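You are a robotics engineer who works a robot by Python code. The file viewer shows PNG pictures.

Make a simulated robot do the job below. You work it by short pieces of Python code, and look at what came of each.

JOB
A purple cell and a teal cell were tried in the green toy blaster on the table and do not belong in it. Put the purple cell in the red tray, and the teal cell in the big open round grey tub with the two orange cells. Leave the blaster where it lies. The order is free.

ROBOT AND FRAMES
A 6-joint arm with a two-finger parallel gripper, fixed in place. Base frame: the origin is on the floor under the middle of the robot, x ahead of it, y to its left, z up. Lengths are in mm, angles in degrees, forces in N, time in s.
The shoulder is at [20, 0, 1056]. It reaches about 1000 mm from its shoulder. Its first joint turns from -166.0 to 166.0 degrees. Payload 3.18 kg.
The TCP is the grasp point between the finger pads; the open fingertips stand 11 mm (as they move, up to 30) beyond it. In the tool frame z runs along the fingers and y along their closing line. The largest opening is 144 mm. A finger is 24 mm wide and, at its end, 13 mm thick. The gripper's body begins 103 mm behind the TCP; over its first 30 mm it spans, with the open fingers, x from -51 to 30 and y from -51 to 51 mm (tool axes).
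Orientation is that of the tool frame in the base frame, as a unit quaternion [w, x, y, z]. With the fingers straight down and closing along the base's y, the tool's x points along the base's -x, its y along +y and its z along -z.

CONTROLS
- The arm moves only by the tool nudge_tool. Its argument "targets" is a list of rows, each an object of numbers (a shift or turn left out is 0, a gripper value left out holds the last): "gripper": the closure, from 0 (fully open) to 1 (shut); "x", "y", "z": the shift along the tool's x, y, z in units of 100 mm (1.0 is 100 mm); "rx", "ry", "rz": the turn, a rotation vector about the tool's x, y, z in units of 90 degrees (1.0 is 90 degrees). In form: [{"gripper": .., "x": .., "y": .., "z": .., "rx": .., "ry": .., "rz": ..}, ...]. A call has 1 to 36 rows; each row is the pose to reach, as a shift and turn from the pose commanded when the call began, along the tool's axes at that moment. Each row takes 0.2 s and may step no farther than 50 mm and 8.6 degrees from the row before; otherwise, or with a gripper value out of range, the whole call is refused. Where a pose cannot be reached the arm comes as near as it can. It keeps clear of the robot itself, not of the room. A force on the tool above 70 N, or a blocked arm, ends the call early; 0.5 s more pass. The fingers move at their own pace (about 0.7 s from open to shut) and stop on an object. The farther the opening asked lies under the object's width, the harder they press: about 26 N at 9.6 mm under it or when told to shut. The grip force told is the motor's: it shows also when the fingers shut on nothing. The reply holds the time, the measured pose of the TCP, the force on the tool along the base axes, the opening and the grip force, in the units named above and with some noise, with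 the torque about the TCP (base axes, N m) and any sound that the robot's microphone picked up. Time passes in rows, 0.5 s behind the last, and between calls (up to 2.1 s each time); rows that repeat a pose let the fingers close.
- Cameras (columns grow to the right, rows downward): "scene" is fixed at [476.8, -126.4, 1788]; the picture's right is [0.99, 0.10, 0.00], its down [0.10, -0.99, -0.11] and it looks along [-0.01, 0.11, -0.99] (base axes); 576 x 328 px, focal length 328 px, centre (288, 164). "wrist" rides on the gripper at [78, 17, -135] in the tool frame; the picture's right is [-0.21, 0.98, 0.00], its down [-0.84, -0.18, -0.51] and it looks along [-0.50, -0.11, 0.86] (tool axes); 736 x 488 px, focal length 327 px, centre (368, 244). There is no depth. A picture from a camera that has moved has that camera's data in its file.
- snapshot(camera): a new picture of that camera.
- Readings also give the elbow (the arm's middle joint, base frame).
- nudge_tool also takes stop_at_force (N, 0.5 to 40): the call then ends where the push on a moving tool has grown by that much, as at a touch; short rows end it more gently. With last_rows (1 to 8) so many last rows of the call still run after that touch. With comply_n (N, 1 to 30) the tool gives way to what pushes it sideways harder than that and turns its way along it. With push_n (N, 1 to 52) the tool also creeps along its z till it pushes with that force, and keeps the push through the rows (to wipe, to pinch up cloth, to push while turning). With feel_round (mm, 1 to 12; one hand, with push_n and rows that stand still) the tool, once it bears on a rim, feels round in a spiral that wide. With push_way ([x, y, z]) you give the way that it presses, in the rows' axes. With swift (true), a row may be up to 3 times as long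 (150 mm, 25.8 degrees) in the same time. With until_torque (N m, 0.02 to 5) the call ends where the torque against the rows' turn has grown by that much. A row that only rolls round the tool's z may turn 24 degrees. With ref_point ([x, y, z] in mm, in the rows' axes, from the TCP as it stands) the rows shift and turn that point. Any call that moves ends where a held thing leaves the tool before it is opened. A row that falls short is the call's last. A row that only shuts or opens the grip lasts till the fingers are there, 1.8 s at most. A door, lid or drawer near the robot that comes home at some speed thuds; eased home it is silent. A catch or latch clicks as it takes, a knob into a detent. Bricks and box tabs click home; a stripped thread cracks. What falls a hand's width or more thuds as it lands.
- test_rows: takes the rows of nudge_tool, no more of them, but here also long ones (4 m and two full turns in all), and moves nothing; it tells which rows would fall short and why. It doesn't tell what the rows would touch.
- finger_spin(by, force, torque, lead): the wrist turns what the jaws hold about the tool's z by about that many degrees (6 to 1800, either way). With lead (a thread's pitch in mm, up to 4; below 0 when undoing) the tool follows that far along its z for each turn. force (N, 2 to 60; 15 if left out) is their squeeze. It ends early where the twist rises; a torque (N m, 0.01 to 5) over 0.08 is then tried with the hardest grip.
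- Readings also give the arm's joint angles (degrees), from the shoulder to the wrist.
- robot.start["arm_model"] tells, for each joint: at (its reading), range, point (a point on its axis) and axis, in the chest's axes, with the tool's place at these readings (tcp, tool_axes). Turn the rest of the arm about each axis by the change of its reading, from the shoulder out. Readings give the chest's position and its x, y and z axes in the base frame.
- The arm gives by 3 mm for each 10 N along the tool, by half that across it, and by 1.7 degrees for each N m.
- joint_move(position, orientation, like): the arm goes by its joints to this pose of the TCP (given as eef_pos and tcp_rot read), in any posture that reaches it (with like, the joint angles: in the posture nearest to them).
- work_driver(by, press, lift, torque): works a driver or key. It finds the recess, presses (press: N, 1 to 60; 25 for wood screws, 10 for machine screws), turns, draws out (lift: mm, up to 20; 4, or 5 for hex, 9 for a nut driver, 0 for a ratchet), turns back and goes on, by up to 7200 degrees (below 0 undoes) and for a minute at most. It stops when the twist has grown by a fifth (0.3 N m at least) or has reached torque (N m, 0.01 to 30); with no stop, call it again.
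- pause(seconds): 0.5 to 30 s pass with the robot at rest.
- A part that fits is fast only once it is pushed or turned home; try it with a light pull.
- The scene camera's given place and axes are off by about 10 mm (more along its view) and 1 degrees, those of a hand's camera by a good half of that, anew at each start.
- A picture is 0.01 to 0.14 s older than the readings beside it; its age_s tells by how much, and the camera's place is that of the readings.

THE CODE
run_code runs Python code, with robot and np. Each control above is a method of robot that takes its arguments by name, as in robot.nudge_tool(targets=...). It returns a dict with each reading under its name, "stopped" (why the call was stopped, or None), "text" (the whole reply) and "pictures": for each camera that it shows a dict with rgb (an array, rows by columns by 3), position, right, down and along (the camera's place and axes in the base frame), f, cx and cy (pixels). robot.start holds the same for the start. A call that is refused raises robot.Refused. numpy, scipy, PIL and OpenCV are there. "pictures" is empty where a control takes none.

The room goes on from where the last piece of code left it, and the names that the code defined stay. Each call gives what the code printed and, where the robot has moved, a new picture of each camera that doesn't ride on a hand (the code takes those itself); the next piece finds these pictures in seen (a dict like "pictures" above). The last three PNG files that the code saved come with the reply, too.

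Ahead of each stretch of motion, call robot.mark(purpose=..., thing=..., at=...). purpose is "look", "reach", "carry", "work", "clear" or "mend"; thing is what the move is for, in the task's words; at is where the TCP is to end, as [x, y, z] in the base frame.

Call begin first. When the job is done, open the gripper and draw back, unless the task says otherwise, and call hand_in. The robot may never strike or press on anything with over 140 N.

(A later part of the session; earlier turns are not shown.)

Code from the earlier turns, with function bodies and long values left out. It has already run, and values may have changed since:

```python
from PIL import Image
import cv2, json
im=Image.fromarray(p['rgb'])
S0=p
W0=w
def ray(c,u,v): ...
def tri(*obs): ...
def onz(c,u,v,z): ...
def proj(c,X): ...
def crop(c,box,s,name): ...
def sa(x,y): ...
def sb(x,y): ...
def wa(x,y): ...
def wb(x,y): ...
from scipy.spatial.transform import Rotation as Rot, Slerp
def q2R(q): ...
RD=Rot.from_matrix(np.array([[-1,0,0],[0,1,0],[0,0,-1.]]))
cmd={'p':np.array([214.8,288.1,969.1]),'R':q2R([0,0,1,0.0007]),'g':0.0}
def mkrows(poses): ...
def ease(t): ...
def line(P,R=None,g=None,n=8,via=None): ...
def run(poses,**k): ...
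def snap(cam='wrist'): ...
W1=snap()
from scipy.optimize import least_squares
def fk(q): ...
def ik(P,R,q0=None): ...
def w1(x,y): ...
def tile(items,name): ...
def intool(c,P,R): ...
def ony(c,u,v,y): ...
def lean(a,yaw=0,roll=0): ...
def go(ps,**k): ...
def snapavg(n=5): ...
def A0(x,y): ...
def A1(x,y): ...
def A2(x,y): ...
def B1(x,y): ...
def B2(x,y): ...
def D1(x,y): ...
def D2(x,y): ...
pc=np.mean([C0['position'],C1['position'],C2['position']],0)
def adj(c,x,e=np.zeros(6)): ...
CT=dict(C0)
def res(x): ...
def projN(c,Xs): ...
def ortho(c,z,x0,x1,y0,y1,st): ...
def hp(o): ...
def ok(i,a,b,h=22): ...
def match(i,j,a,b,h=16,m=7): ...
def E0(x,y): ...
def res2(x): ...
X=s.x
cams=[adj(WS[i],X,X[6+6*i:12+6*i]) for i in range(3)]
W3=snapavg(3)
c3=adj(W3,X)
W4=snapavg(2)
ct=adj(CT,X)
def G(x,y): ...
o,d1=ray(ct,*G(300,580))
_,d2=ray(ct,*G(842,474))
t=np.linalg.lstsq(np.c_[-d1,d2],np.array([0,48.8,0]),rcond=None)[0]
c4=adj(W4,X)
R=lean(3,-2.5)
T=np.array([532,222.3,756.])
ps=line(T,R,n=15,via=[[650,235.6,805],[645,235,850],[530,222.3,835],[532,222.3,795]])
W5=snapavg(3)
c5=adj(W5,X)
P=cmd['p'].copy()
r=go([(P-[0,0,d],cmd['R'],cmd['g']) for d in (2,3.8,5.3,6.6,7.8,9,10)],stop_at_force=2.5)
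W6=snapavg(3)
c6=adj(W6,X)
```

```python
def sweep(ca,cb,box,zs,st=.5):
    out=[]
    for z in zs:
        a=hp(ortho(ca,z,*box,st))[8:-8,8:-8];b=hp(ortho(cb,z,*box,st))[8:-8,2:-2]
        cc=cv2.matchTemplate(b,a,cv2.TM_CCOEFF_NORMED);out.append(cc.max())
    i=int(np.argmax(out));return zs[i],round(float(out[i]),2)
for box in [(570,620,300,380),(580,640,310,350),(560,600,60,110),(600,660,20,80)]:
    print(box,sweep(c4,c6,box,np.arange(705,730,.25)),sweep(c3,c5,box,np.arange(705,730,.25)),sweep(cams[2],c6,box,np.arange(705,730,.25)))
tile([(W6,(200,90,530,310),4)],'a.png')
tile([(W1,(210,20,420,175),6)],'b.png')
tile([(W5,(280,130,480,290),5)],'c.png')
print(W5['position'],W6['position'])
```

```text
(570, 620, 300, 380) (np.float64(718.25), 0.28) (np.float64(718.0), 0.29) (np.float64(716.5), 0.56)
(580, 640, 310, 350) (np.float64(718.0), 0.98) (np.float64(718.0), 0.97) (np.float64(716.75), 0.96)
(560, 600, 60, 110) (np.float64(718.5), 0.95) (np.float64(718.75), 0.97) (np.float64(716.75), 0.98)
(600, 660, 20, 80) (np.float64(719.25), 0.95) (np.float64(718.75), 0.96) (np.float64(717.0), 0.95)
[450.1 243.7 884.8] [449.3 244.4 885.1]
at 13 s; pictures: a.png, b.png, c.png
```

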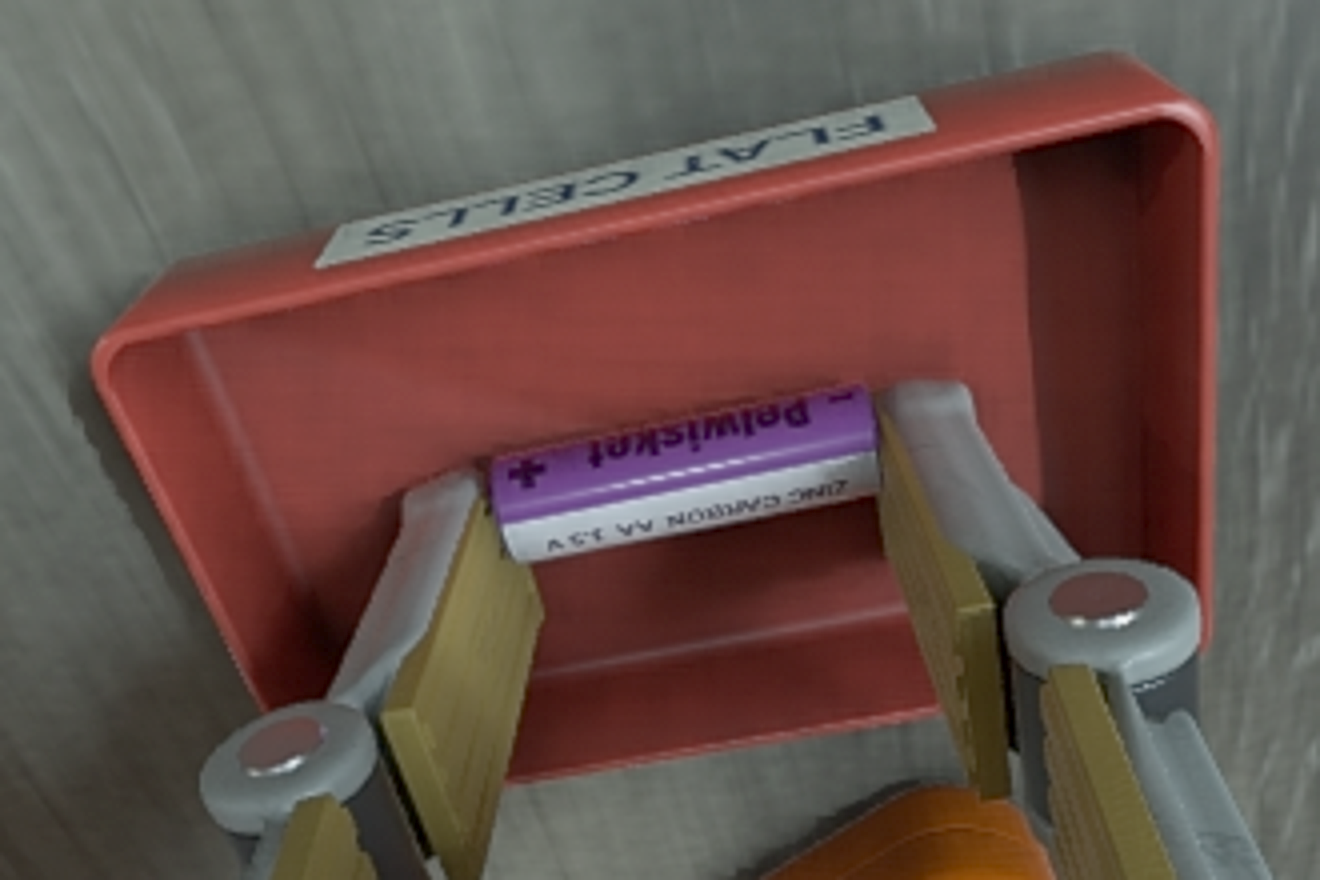

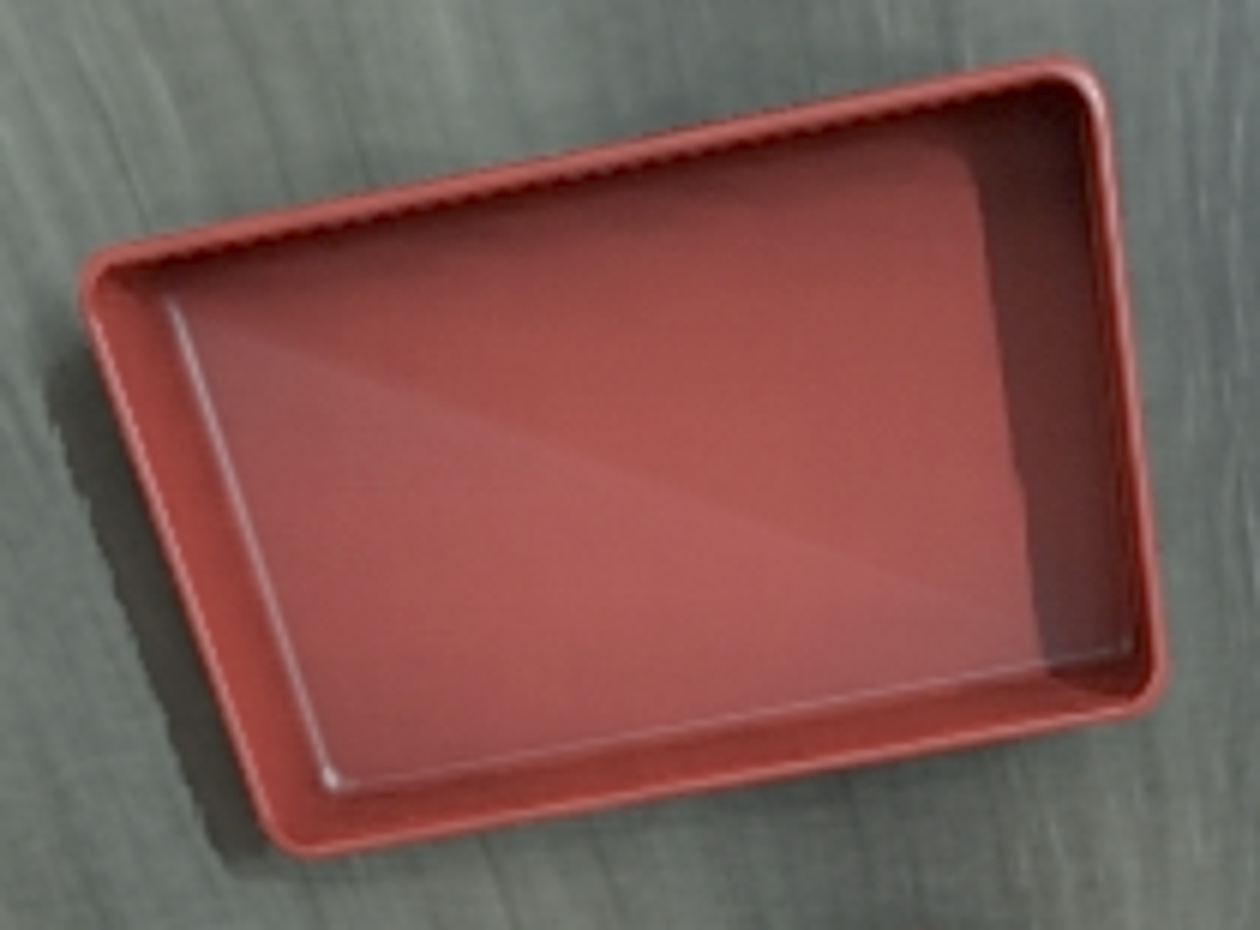

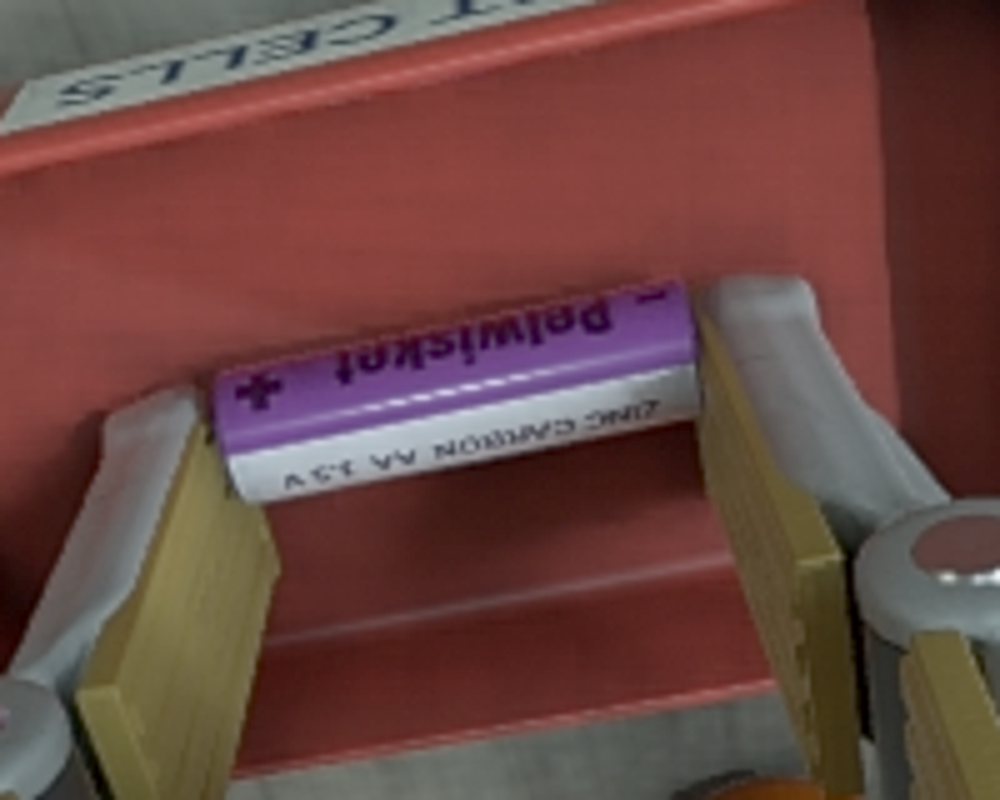

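```python
cmd['p']=np.array([532,222.3,755.3]);cmd['R']=lean(3,-2.5)
P=cmd['p']-[0,0,2.0];R=cmd['R']
T=np.array([545,226,808.])
robot.mark(purpose='clear',thing='purple cell',at=T.tolist())
pre=[(P+[0,0,.7],R,0.70),(P,R,0.70),(P,R,0.63),(P,R,0.57),(P,R,0.57)]
sv=dict(cmd);cmd.update(p=P,g=0.57);up=line(T,lean(3,-2),n=7,via=[[532,222.3,795]]);cmd.update(sv)
r=go(pre+up)
W7=snapavg(3);c7=adj(W7,X);Image.fromarray(W7['rgb']).resize((1472,976),Image.BICUBIC).save('a.png')
c=proj(c7,[635,240,745]).astype(int);print(c)
tile([(W7,(c[0]-60,c[1]-60,c[0]+60,c[1]+60),9)],'b.png')
```

```text
time: 16.1
eef_pos: [545.0, 223.6, 807.9]
tcp_rot: [0.032, 0.018, 0.999, -0.002]
ft_force: [-1.1, -1.5, 0.8]
torque: [-0.03, 0.0, -0.01]
width: 61.9
grip_force: 0.1
joint angles: [-23.9, 45.7, 0.0, 93.7, -2.8, 37.5, 28.3]
elbow: [303.3, 123.0, 1305.0]
joints allow a turn about the tool's z of: [140.0, -200.0]
chest position: [-0.2, 0.1, 1055.8]
chest axes: [[1.0, 0.0, 0.0], [0.0, 1.0, 0.0], [0.0, 0.0, 1.0]]
[420 286]
at 16 s; pictures: scene, a.png, b.png
```

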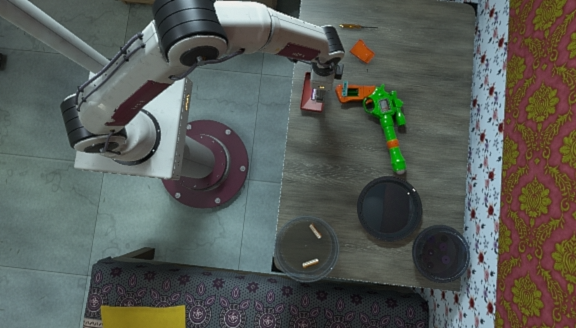

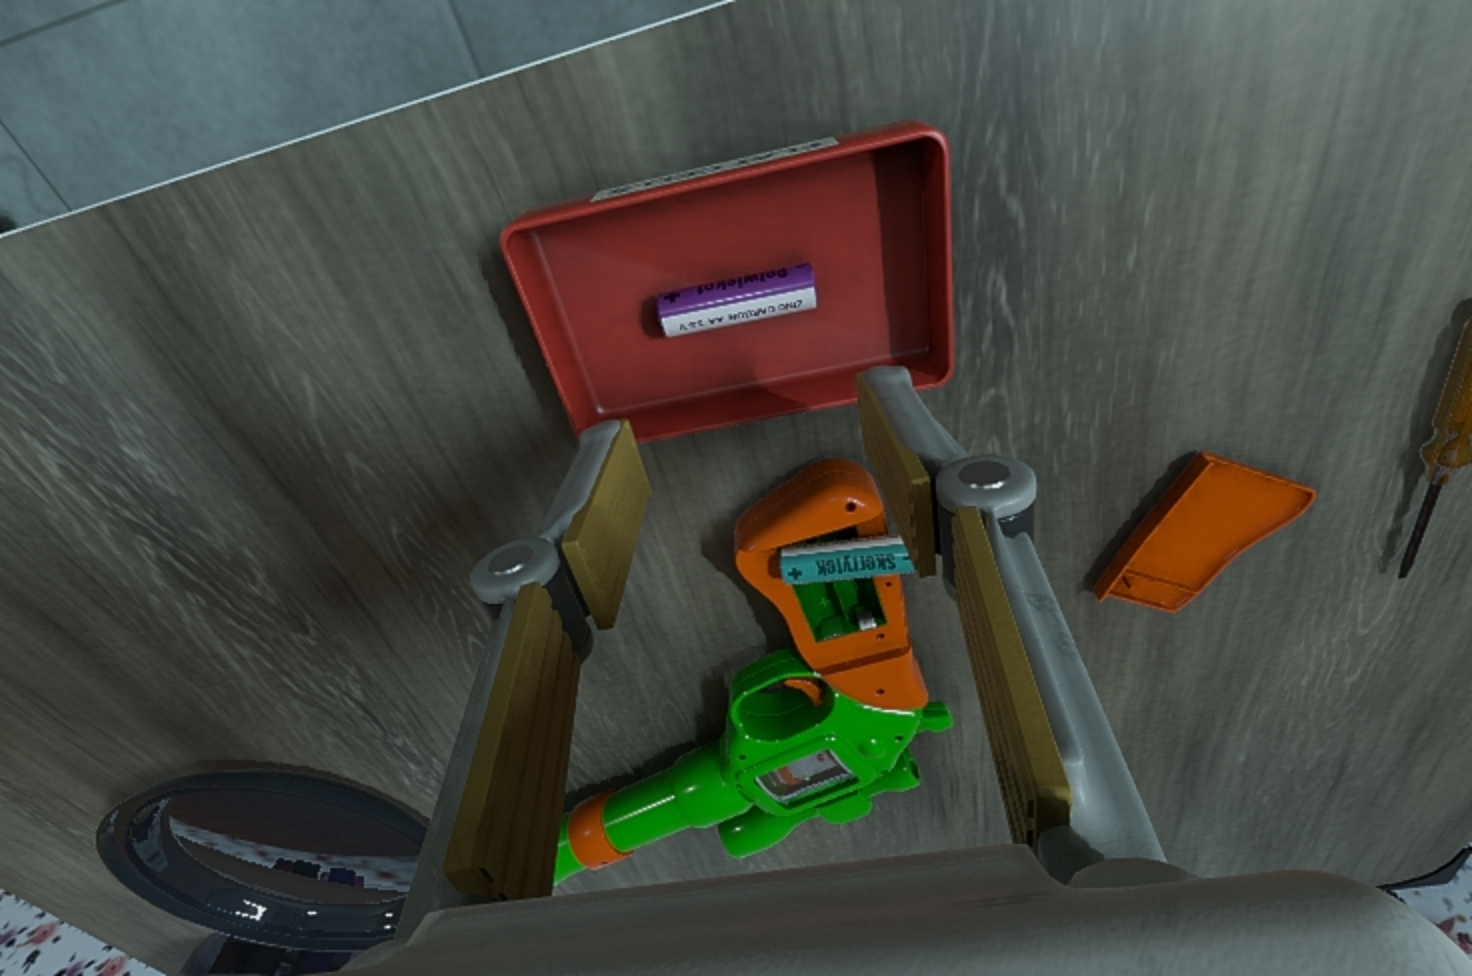

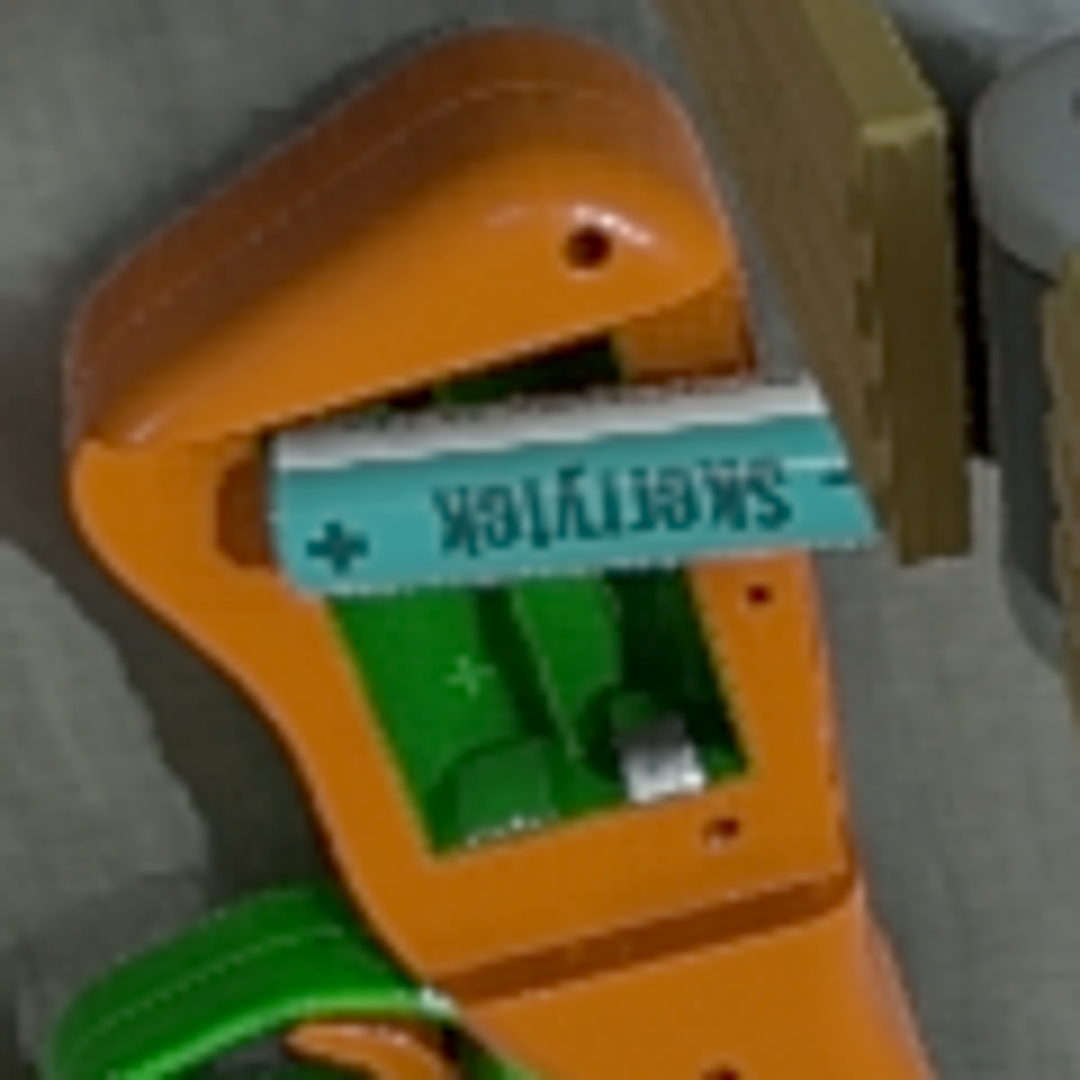

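```python
print(fk(r['joint angles'])[0], W7['position']-q2R(r['tcp_rot']).apply(pc));r7=r
cmd['p']=cmd['p']+[0.4,-1.0,0]
R=lean(2,-2);T=np.array([631,241,774])-R.apply([0,0,29])
robot.mark(purpose='reach',thing='teal cell',at=[630,241,776])
r=go(line(T,R,0.56,n=7,via=[[595,234,815]]));r8=r;print(T)
W8=snapavg(4);c8=adj(W8,X);Image.fromarray(W8['rgb']).save('a.png')
c=proj(c8,[640,240,745]).astype(int);print(c)
tile([(W8,(290,115,450,295),7)],'b.png')
```

```text
[545.2 224.1 807.3] [547.  224.2 807.4]
time: 17.9
eef_pos: [632.4, 241.8, 802.6]
tcp_rot: [0.021, 0.019, 1.0, 0.0]
ft_force: [0.5, 0.1, 0.0]
torque: [0.02, 0.0, 0.01]
width: 61.7
grip_force: 0.0
joint angles: [-21.9, 57.5, 0.0, 68.4, -1.2, 52.0, 24.9]
elbow: [347.3, 134.5, 1233.8]
joints allow a turn about the tool's z of: [140.0, -190.0]
chest position: [-0.2, 0.1, 1055.8]
chest axes: [[1.0, 0.0, 0.0], [0.0, 1.0, 0.0], [0.0, 0.0, 1.0]]
[630. 241. 803.]
[373 203]
at 18 s; pictures: scene, a.png, b.png
```

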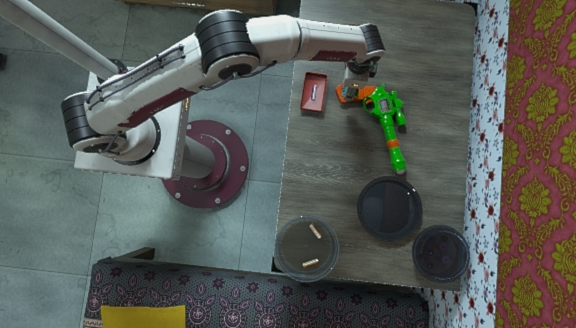

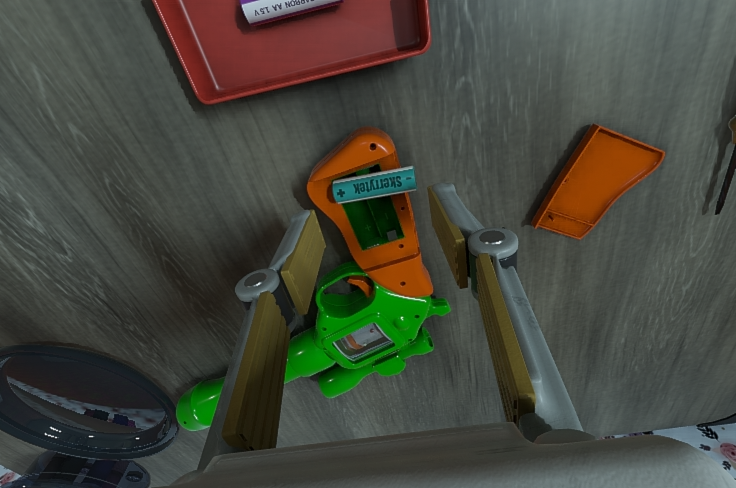

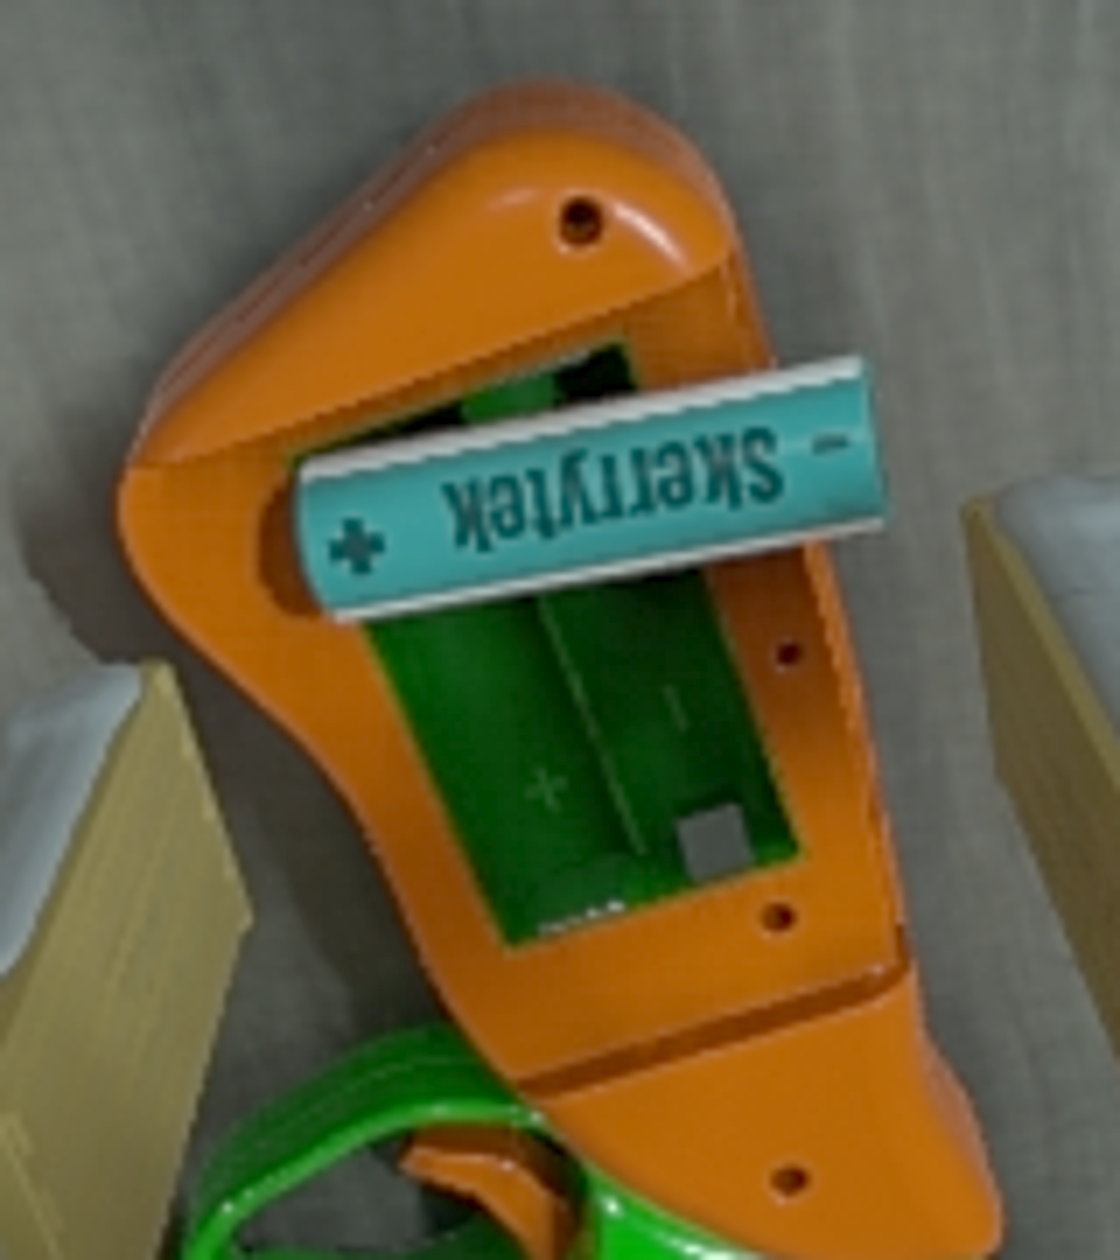

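```python
def P6(x,y):return (0,360+x/7,280+y/7)
def P7(x,y):return (1,360+x/9,226+y/9)
def P8(x,y):return (2,290+x/7,115+y/7)
F2={'teal+':[P6(378,540),P7(337,547),P8(357,546)],'hole1':[P6(614,285),P7(588,246),P8(580,221)],'hole2':[P6(709,927),P8(790,1180)],'rhole':[P6(714,724),P7(722,829),P8(778,917)],'rhole2':[P7(757,595),P8(789,654)],
'bayNE':[P6(747,680),P7(752,771),P8(803,853)],'baySE':[P6(455,746),P7(435,857),P8(510,950)],'stepS':[P6(185,446),P7(125,450),P8(150,463)],'stepN':[P6(700,326),P7(690,292),P8(690,278)]}
SIL2=[P6(420,405),P6(790,385),P6(360,576),P6(830,552),P7(300,427),P7(810,374),P7(330,597),P7(860,545),P8(315,460),P8(858,356),P8(345,622),P8(880,527)]
END2=[[P6(338,500),P7(296,515),P8(322,542)],[P8(874,441)]]
WW=[W6,W7,W8];cc=[adj(w_,X) for w_ in WW]
O=[ortho(c,717.5,440,860,-60,560,1.) for c in cc];H=[hp(o) for o in O];TM2=[]
for i,j in((0,1),(0,2),(1,2)):
    n=0
    for a in range(40,395,24):
        for b in range(25,595,24):
            if ok(i,a,b) and ok(j,a,b):
                d=match(i,j,a,b)
                if d: TM2.append((i,proj(cc[i],[440+a,-60+b,717.5]),j,proj(cc[j],[440+a+d[0],-60+b+d[1],717.5])));n+=1
    print(i,j,n)
n2=list(F2)
def res3(x):
    cs=[adj(WW[i],X,x[6*i:6*i+6]) for i in range(3)];o=[]
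    for i in range(3):o+=list(x[6*i:6*i+3]/.7)+list(x[6*i+3:6*i+6]/.15)
    k=18
    for n in n2:
        for i,u,v in F2[n]:o+=list((proj(cs[i],x[k:k+3])-[u,v])/(2 if 'step' in n else .4))
        k+=3
    a,b,rad=x[k:k+3],x[k+3:k+6],x[k+6];ax=(b-a)/np.linalg.norm(b-a)
    for i,u,v in SIL2:
        p0,d=ray(cs[i],u,v);nn=np.cross(d,ax);nn/=np.linalg.norm(nn);o.append((abs(nn@(a-p0))-rad)/.25)
    for P,E in zip((a,b),END2):
        for i,u,v in E:o+=list((proj(cs[i],P)-[u,v])/1.)
    for i,u,j,v in TM2:o+=list((proj(cs[i],onz(cs[j],*v,x[-1]))-u)/.5)
    o.append((x[-1]-717)/1.)
    return np.array(o)
y0=np.r_[np.zeros(18),np.concatenate([tri(*[(cc[i],u,v) for i,u,v in F2[n]])[0] for n in n2]),626,218,747,626,267,751,7,717.5]
s3=least_squares(res3,y0,loss='soft_l1',max_nfev=40);Y=s3.x;print(s3.cost,'table',Y[-1]);print(Y[:18].reshape(3,6))
k=18;PT={}
for n in n2:PT[n]=Y[k:k+3];print(n,Y[k:k+3]);k+=3
a,b,rad=Y[k:k+3],Y[k+3:k+6],Y[k+6];d=b-a;TE=(a,b)
print(a,b,'mid',(a+b)/2,'dia',2*rad,'len',np.linalg.norm(d),'yaw',np.degrees(np.arctan2(-d[0],d[1])),'tilt',np.degrees(np.arcsin(d[2]/np.linalg.norm(d))))
c8=adj(W8,X,Y[12:18])
R8=Rot.from_matrix(np.c_[c8['right'],c8['down'],c8['along']])*Rot.from_matrix(np.c_[ct['right'],ct['down'],ct['along']]).inv()
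P8t=c8['position']-R8.apply(ct['position']);print('tcp by camera',P8t,(R8*RD.inv()).as_euler('yxz',degrees=True),'fk',fk(r8['joint angles'])[0])
```

```text
0 1 50
0 2 34
1 2 38
30.472967978175454 table 716.8577449113407
[[-0.9  0.5  0.3  0.  -0.   0. ]
 [ 0.5 -0.3 -0.  -0.   0.1  0.1]
 [ 0.2 -0.1 -0.3  0.1  0.  -0.1]]
teal+ [624.5 224.2 751.9]
hole1 [604.4 249.  745.5]
hole2 [706.4 245.9 747.7]
rhole [677.7 250.9 741.9]
rhole2 [649.5 257.7 741.2]
bayNE [670.9 254.8 741.8]
baySE [674.8 224.1 741.7]
stepS [615.1 208.5 745.8]
stepN [611.3 256.2 745.5]
[626.4 220.5 745. ] [626.7 268.5 751.2] mid [626.5 244.5 748.1] dia 14.282664842451283 len 48.39398724925962 yaw -0.40246712664082857 tilt 7.412455892477961
tcp by camera [633.  241.7 802.8] [-2.3  0.1 -2.2] fk [631.5 241.1 803. ]
at 18 s; pictures: none, as the robot has not moved
```

```python
cmd['p']=np.array([632.8,241.7,802.8]);cmd['R']=lean(2.3,-2.2)
R=lean(1,-0.5);T=np.array([630.3,243.0,745.9])-R.apply([0,0,29.4])
robot.mark(purpose='reach',thing='teal cell',at=T.round(1).tolist())
r=go(line(T,R,n=6,via=[T+[0,0,14]]),stop_at_force=4);print(T,r['stopped'],fk(r['joint angles'])[0])
W9=snapavg(3);c9=adj(W9,X)
tile([(W9,(280,130,480,290),6)],'a.png')
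print([(proj(c9,P)-[280,130])*6 for P in TE],{n:((proj(c9,P)-[280,130])*6).round() for n,P in PT.items()})
```

```text
time: 19.7
eef_pos: [626.7, 243.3, 775.6]
tcp_rot: [0.011, 0.002, 1.0, -0.002]
ft_force: [0.1, -0.1, 0.0]
torque: [-0.02, -0.03, 0.02]
width: 61.7
grip_force: 0.1
joint angles: [-22.0, 60.0, 0.0, 68.1, -0.9, 50.7, 22.9]
elbow: [355.4, 134.4, 1222.4]
joints allow a turn about the tool's z of: [150.0, -190.0]
chest position: [-0.2, 0.1, 1055.8]
chest axes: [[1.0, 0.0, 0.0], [0.0, 1.0, 0.0], [0.0, 0.0, 1.0]]
[629.8 243.  775.3] None [627.6 242.  776.1]
[array([333.5, 552.7]), array([857.2, 484.1])] {'teal+': array([360., 565.]), 'hole1': array([585., 269.]), 'hole2': array([ 748., 1137.]), 'rhole': array([744., 899.]), 'rhole2': array([766., 664.]), 'bayNE': array([771., 842.]), 'baySE': array([492., 920.]), 'stepS': array([171., 476.]), 'stepN': array([682., 326.])}
at 20 s; pictures: scene, a.png
```

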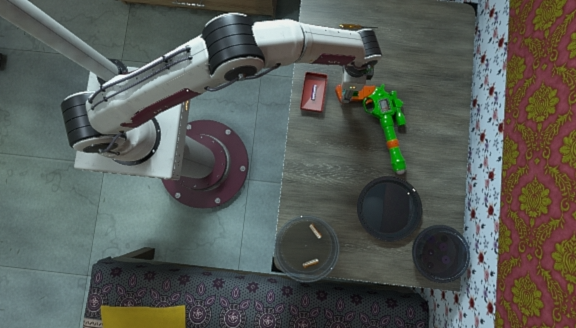

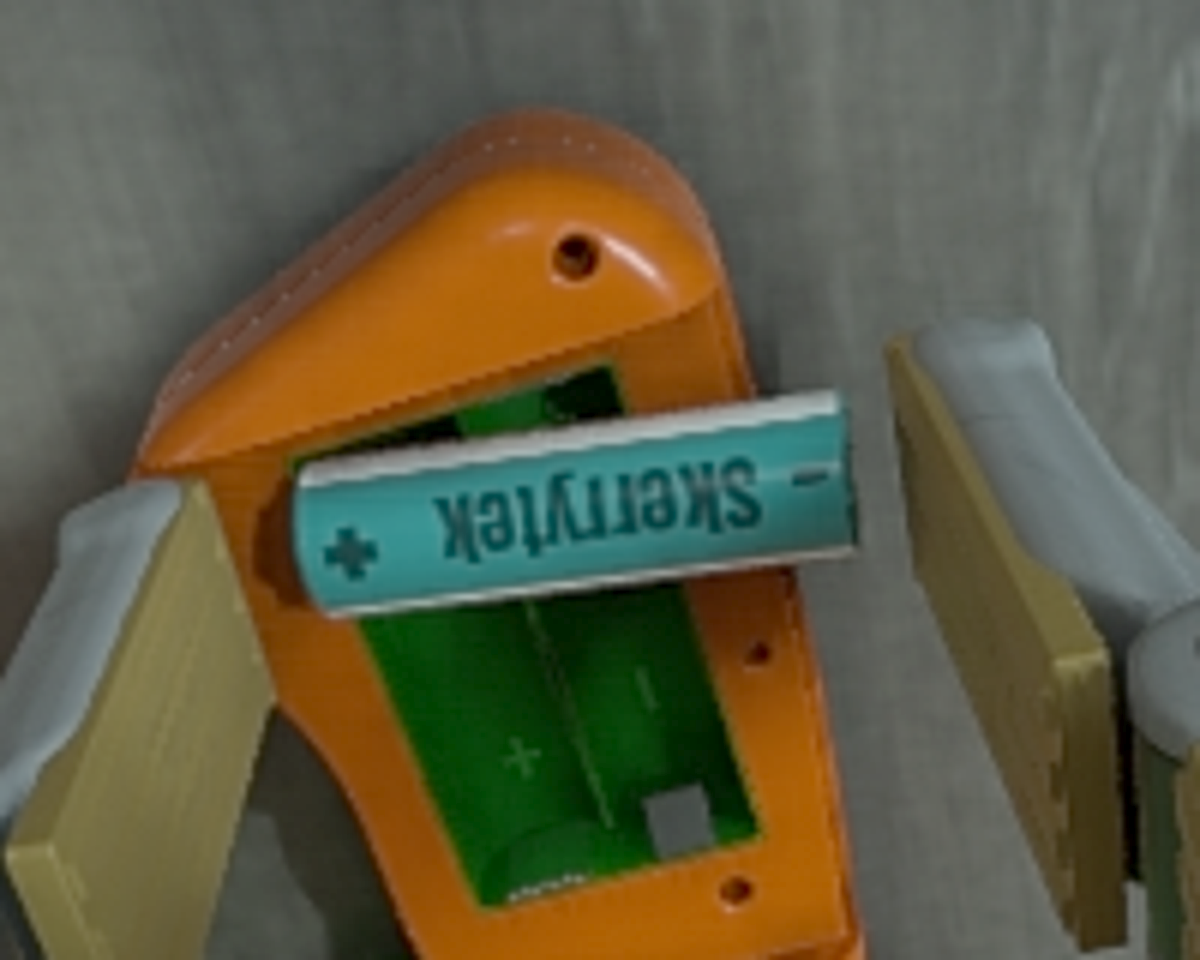

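```python
obs={'teal+':(350,553),'hole1':(577,256),'rhole':(736,890),'rhole2':(757,653),'bayNE':(763,833),'baySE':(482,912)}
def locate(W,obs):
    f=lambda e:np.r_[np.concatenate([(proj(adj(W,X,e),PT[n])-G(*uv))/.4 for n,uv in obs.items()]),e[:3]/1.5,e[3:]/.15]
    s=least_squares(f,np.zeros(6));c=adj(W,X,s.x)
    Rt=Rot.from_matrix(np.c_[c['right'],c['down'],c['along']])*Rot.from_matrix(np.c_[ct['right'],ct['down'],ct['along']]).inv()
    return c['position']-Rt.apply(ct['position']),Rt,s.cost
Pt,Rt,cost=locate(W9,obs);print(Pt,(Rt*RD.inv()).as_euler('yxz',degrees=True),cost)
for sx in(12,-12):
    for sy in(-30.85,30.85):print(Pt+Rt.apply([sx,sy,28.8]))
print('teal in tool',[Rt.inv().apply(P-Pt) for P in TE])
```

```text
[628.4 242.8 775.8] [-1.3 -0.2 -0.4] 1.0580085972567161
[616.8 211.9 746.8]
[617.2 273.6 746.6]
[640.8 211.8 747.3]
[641.2 273.5 747.2]
teal in tool [array([  2.5, -22.2,  30.8]), array([ 2.4, 25.7, 24.4])]
at 20 s; pictures: none, as the robot has not moved
```

```python
cmd['p']=Pt.copy();P=Pt+[1.3,0.2,-1.1];R=cmd['R']
r=run([(Pt+(P-Pt)*.7,R,0.58),(P,R,0.61),(P,R,0.65),(P,R,0.69),(P,R,0.715)])
W10=snapavg(3);tile([(W10,(280,130,480,290),6)],'a.png')
```

```text
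time: 20.9
eef_pos: [628.2, 241.2, 775.9]
tcp_rot: [0.011, 0.002, 1.0, -0.002]
ft_force: [-0.1, 0.5, 1.4]
mean force: [-0.36, 0.5, 0.07]
torque: [-0.05, 0.02, 0.04]
width: 51.5
grip_force: 24.6
joint angles: [-22.0, 60.2, 0.0, 67.8, -0.9, 50.8, 22.9]
elbow: [355.6, 133.4, 1216.1]
joints allow a turn about the tool's z of: [150.0, -190.0]
chest position: [-0.2, 0.1, 1055.8]
chest axes: [[1.0, 0.0, 0.0], [0.0, 1.0, 0.0], [0.0, 0.0, 1.0]]
at 21 s; pictures: scene, a.png
```

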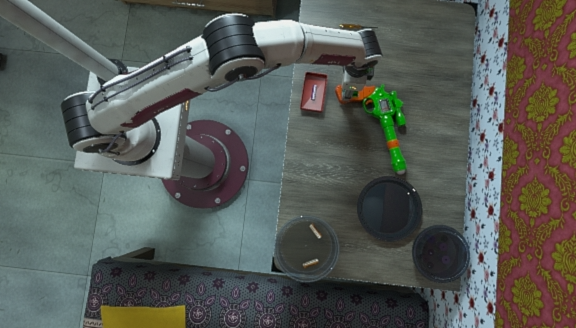

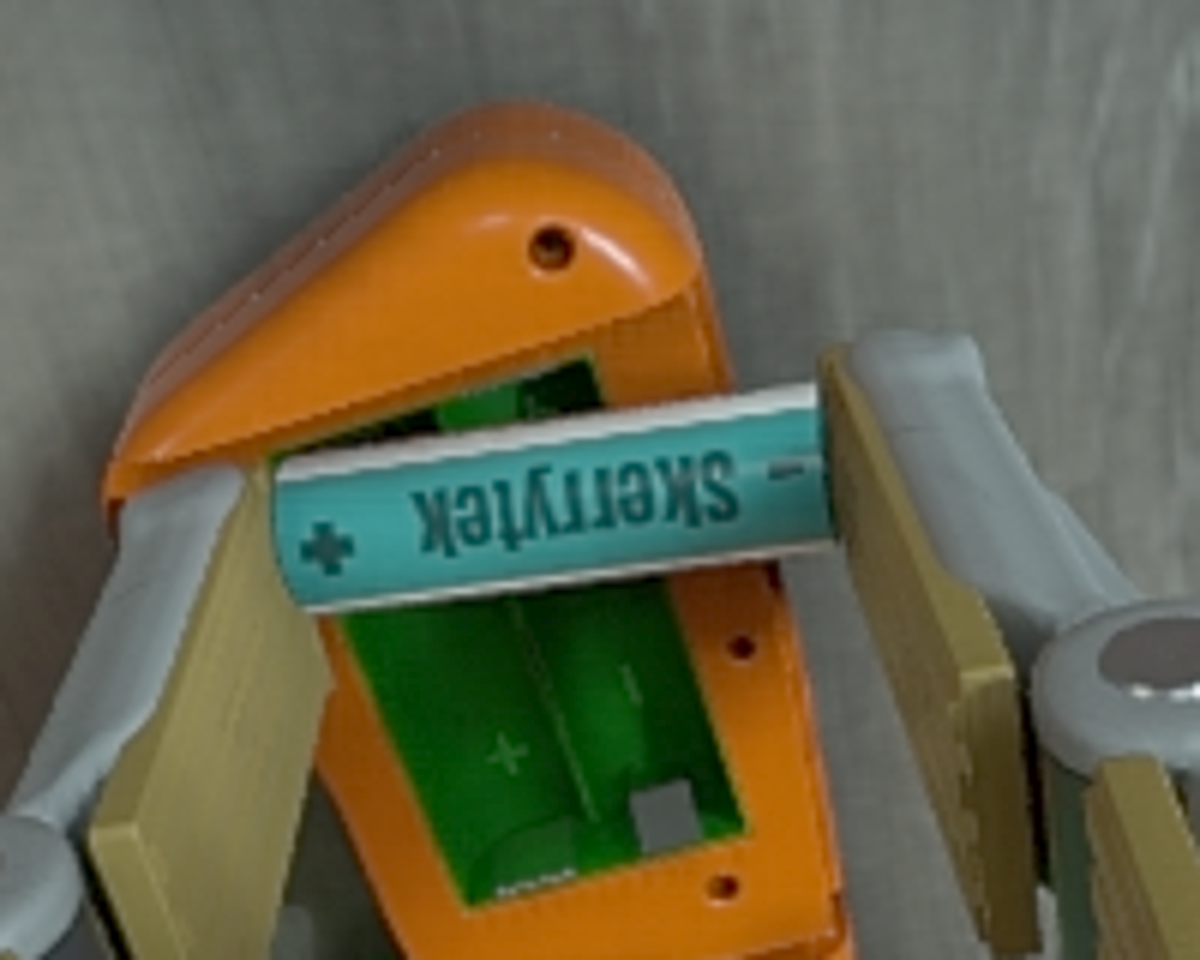

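```python
tile([(S0,(265,205,350,290),12)],'a.png')
tile([(W0,(10,335,170,455),8)],'b.png')
```

```text
at 21 s; pictures: a.png, b.png
```

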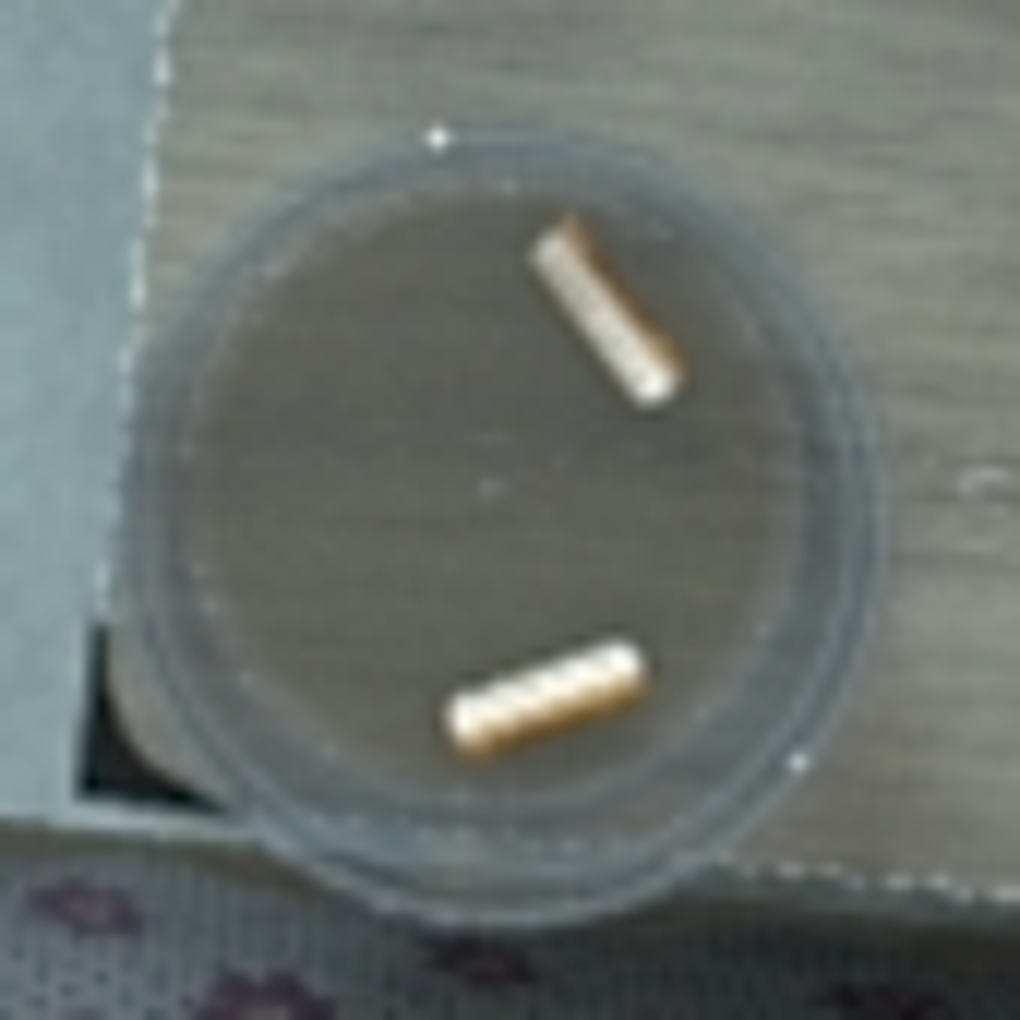

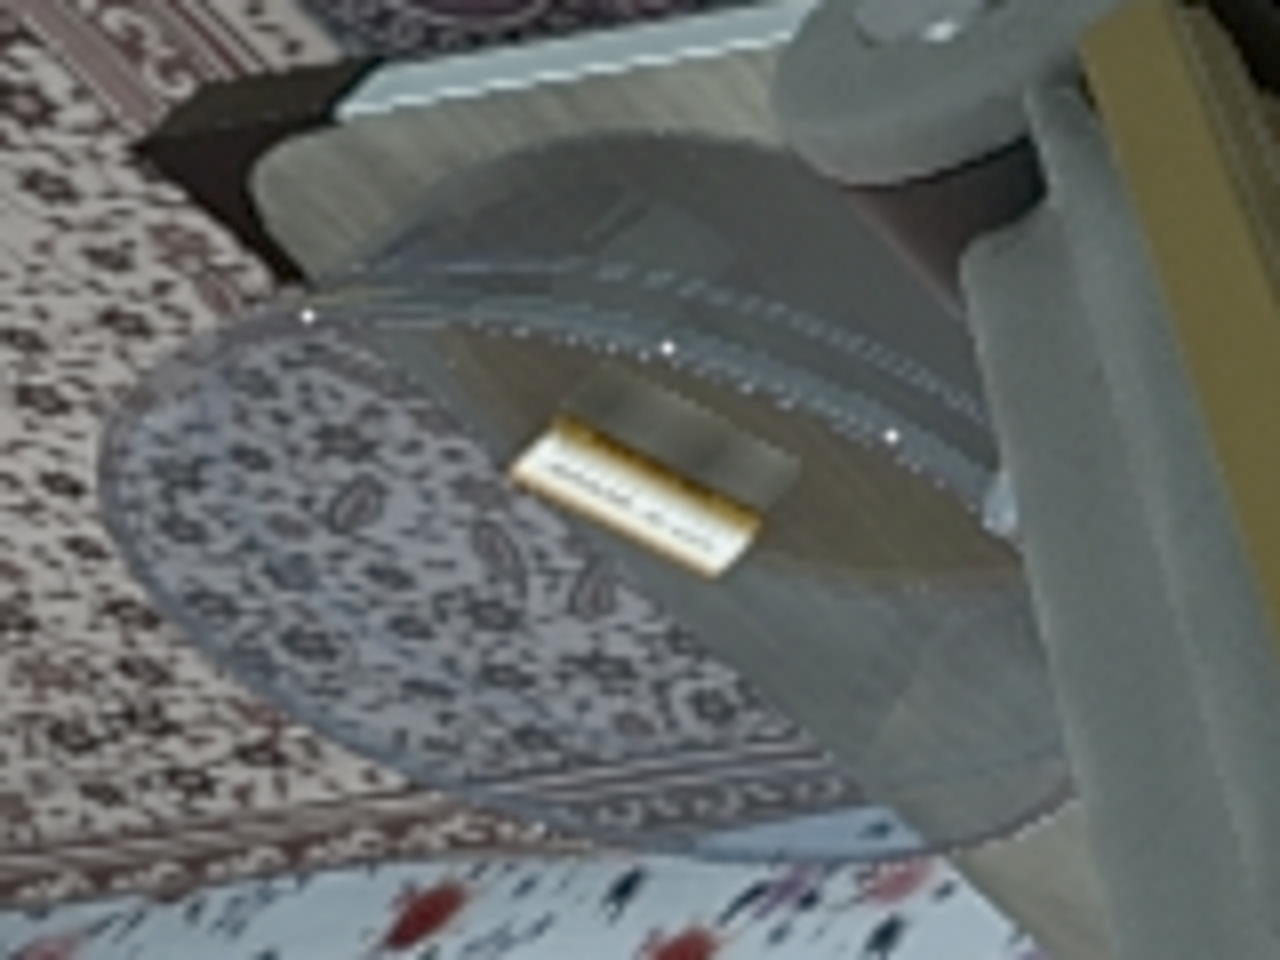

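```python
def sc(x,y):return (265+x/12,205+y/12)
def wc(x,y):return (10+x/8,335+y/8)
K=[((700.6,324.5,717.8),sb(724,106)[1:]),((722.1,476.5,722.7),sa(430,110)[1:]),((494.2,285.8,741),sb(112,135)[1:]),((567.7,281.8,741),sb(326,160)[1:]),((560.7,158.7,741),sb(270,540)[1:]),((487.6,162.8,741),sb(52,510)[1:]),((706.7,242.6,746.7),sb(744,315)[1:]),
(onz(cams[0],*wc(638,497),727),sc(548,696)),(onz(cams[0],*wc(132,150),717),sc(78,797))]
f=lambda e:np.r_[np.concatenate([(proj(adj(S0,e),P)-uv)/.6 for P,uv in K]),e[:3]/10,e[3:]]
e=least_squares(f,np.zeros(6));print(e.x,e.fun);SC=adj(S0,e.x);eS=e.x
rimS=[sc(*q) for q in[(890,535),(850,705),(760,828),(640,902),(500,926),(370,902),(270,843),(170,720),(117,540),(850,370)]]
rimW=[wc(*q) for q in[(97,470),(125,395),(215,328),(130,575),(215,675),(350,768),(500,828),(660,855),(800,862),(940,852),(1050,812)]]
def fr(x):return [np.linalg.norm(onz(c,*uv,x[2])[:2]-x[:2])-x[3] for c,L in((SC,rimS),(cams[0],rimW)) for uv in L]
t=least_squares(fr,[545,-265,800,95]);print('rim',t.x,t.fun)
print('floor centre',onz(SC,*sc(490,487),719),'edge',onz(SC,*sc(800,490),719))
print('orange',[onz(SC,*sc(*q),727) for q in[(552,235),(667,393),(452,730),(643,662)]])
print('black tub',onz(SC,389.5,208.5,790),onz(SC,357,208.5,790))
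```

```text
[  8.  -11.4  -8.8  -1.   -0.4   0.1] [-0.1  0.4  0.1  0.7 -0.6 -0.1  0.4  1.3  0.4 -1.9 -0.  -2.6 -0.3  0.6
 -0.4 -0.4  0.7  1.7  0.8 -1.1 -0.9 -1.  -0.4  0.1]
rim [ 550.7 -277.7  774.8   98.1] [ 1.   0.2  0.2  0.  -0.3 -0.3 -0.9 -1.7 -0.4  0.1 -1.3  0.2  3.6 -2.1
 -0.   3.4  3.8 -1.3 -3.4 -1.4  0.7]
floor centre [ 550.4 -275.2  719. ] edge [ 633.3 -267.4  719. ]
orange [array([ 560. , -206.2,  727. ]), array([ 594.6, -244.6,  727. ]), array([ 546.1, -338.1,  727. ]), array([ 594.8, -315.3,  727. ])]
black tub [ 788.1 -128.1  790. ] [ 689.9 -138.3  790. ]
at 21 s; pictures: none, as the robot has not moved
```

```python
cmd['p']=np.array([628.7,242.3,775.3])
robot.mark(purpose='carry',thing='teal cell',at=[532,-275,758])
r=go(line([627,240,802],lean(2.5,-0.5),n=6,via=[[628.7,242.3,792]]))
W11=snapavg(3);tile([(W10,(280,130,480,290),4),(W11,(280,130,480,290),4)],'a.png')
```

```text
time: 22.5
eef_pos: [626.9, 239.8, 801.5]
tcp_rot: [0.02, 0.003, 1.0, -0.001]
ft_force: [0.3, 0.3, -0.2]
torque: [0.01, 0.01, -0.01]
width: 51.5
grip_force: 24.4
joint angles: [-22.0, 56.9, 0.0, 70.1, -1.2, 50.9, 23.0]
elbow: [346.5, 132.3, 1236.8]
joints allow a turn about the tool's z of: [150.0, -190.0]
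chest position: [-0.2, 0.1, 1055.8]
chest axes: [[1.0, 0.0, 0.0], [0.0, 1.0, 0.0], [0.0, 0.0, 1.0]]
at 22 s; pictures: scene, a.png
```

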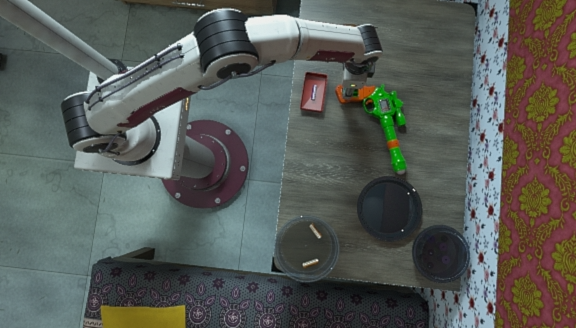

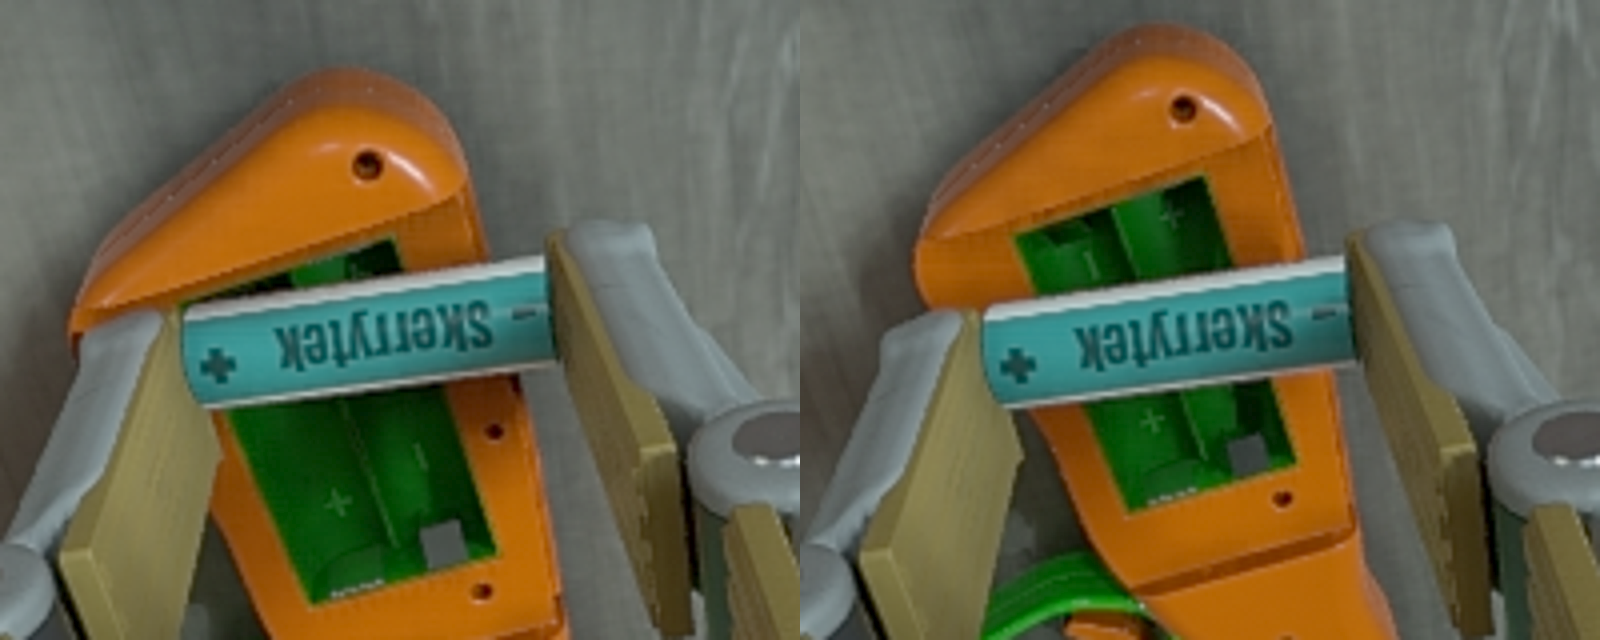

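```python
ps=line([532,-272,822],lean(1,0,-4),n=22,via=[[612,200,865],[550,-100,865],[532,-268,880]])
print(np.array([q[0] for q in ps])[::2])
r=go(ps)
W12=snapavg(3);c12=adj(W12,X)
im=cv2.resize(W12['rgb'],None,fx=2,fy=2,interpolation=cv2.INTER_CUBIC);im=(255*(im/255.)**.75).astype(np.uint8)
for a in np.arange(0,360,10):
    for rad,z,col in((98,775,(255,0,0)),(83,719,(0,255,0))):
        u=proj(c12,[550.6+rad*np.cos(np.radians(a)),-276.5+rad*np.sin(np.radians(a)),z])*2;cv2.circle(im,(int(u[0]),int(u[1])),2,col,-1)
for dx in(-12,12):
    for dy in(-44,44):
        u=proj(c12,[532+dx,-274+dy,721])*2;cv2.circle(im,(int(u[0]),int(u[1])),4,(255,255,0),-1)
Image.fromarray(im).save('a.png')
```

```text
[[ 626.7  239.1  803.3]
 [ 623.7  229.7  812.6]
 [ 616.1  200.   827.7]
 [ 602.4  139.   843.3]
 [ 584.    48.   855.4]
 [ 564.7  -56.5  862.1]
 [ 548.8 -151.3  862.4]
 [ 538.6 -219.   856. ]
 [ 533.8 -255.7  844.4]
 [ 532.2 -269.3  831.6]
 [ 532.  -271.9  823.2]]
Traceback (most recent call last):
  File "code29", line 4, in <module>
    r=go(ps)
  File "code9", line 7, in go
    return run(ps,**k)
  File "code4", line 23, in run
    r=robot.nudge_tool(targets=mkrows(poses),**k)
Refused: row 10 steps farther than a row can; nothing moved
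at 22 s; pictures: scene
```

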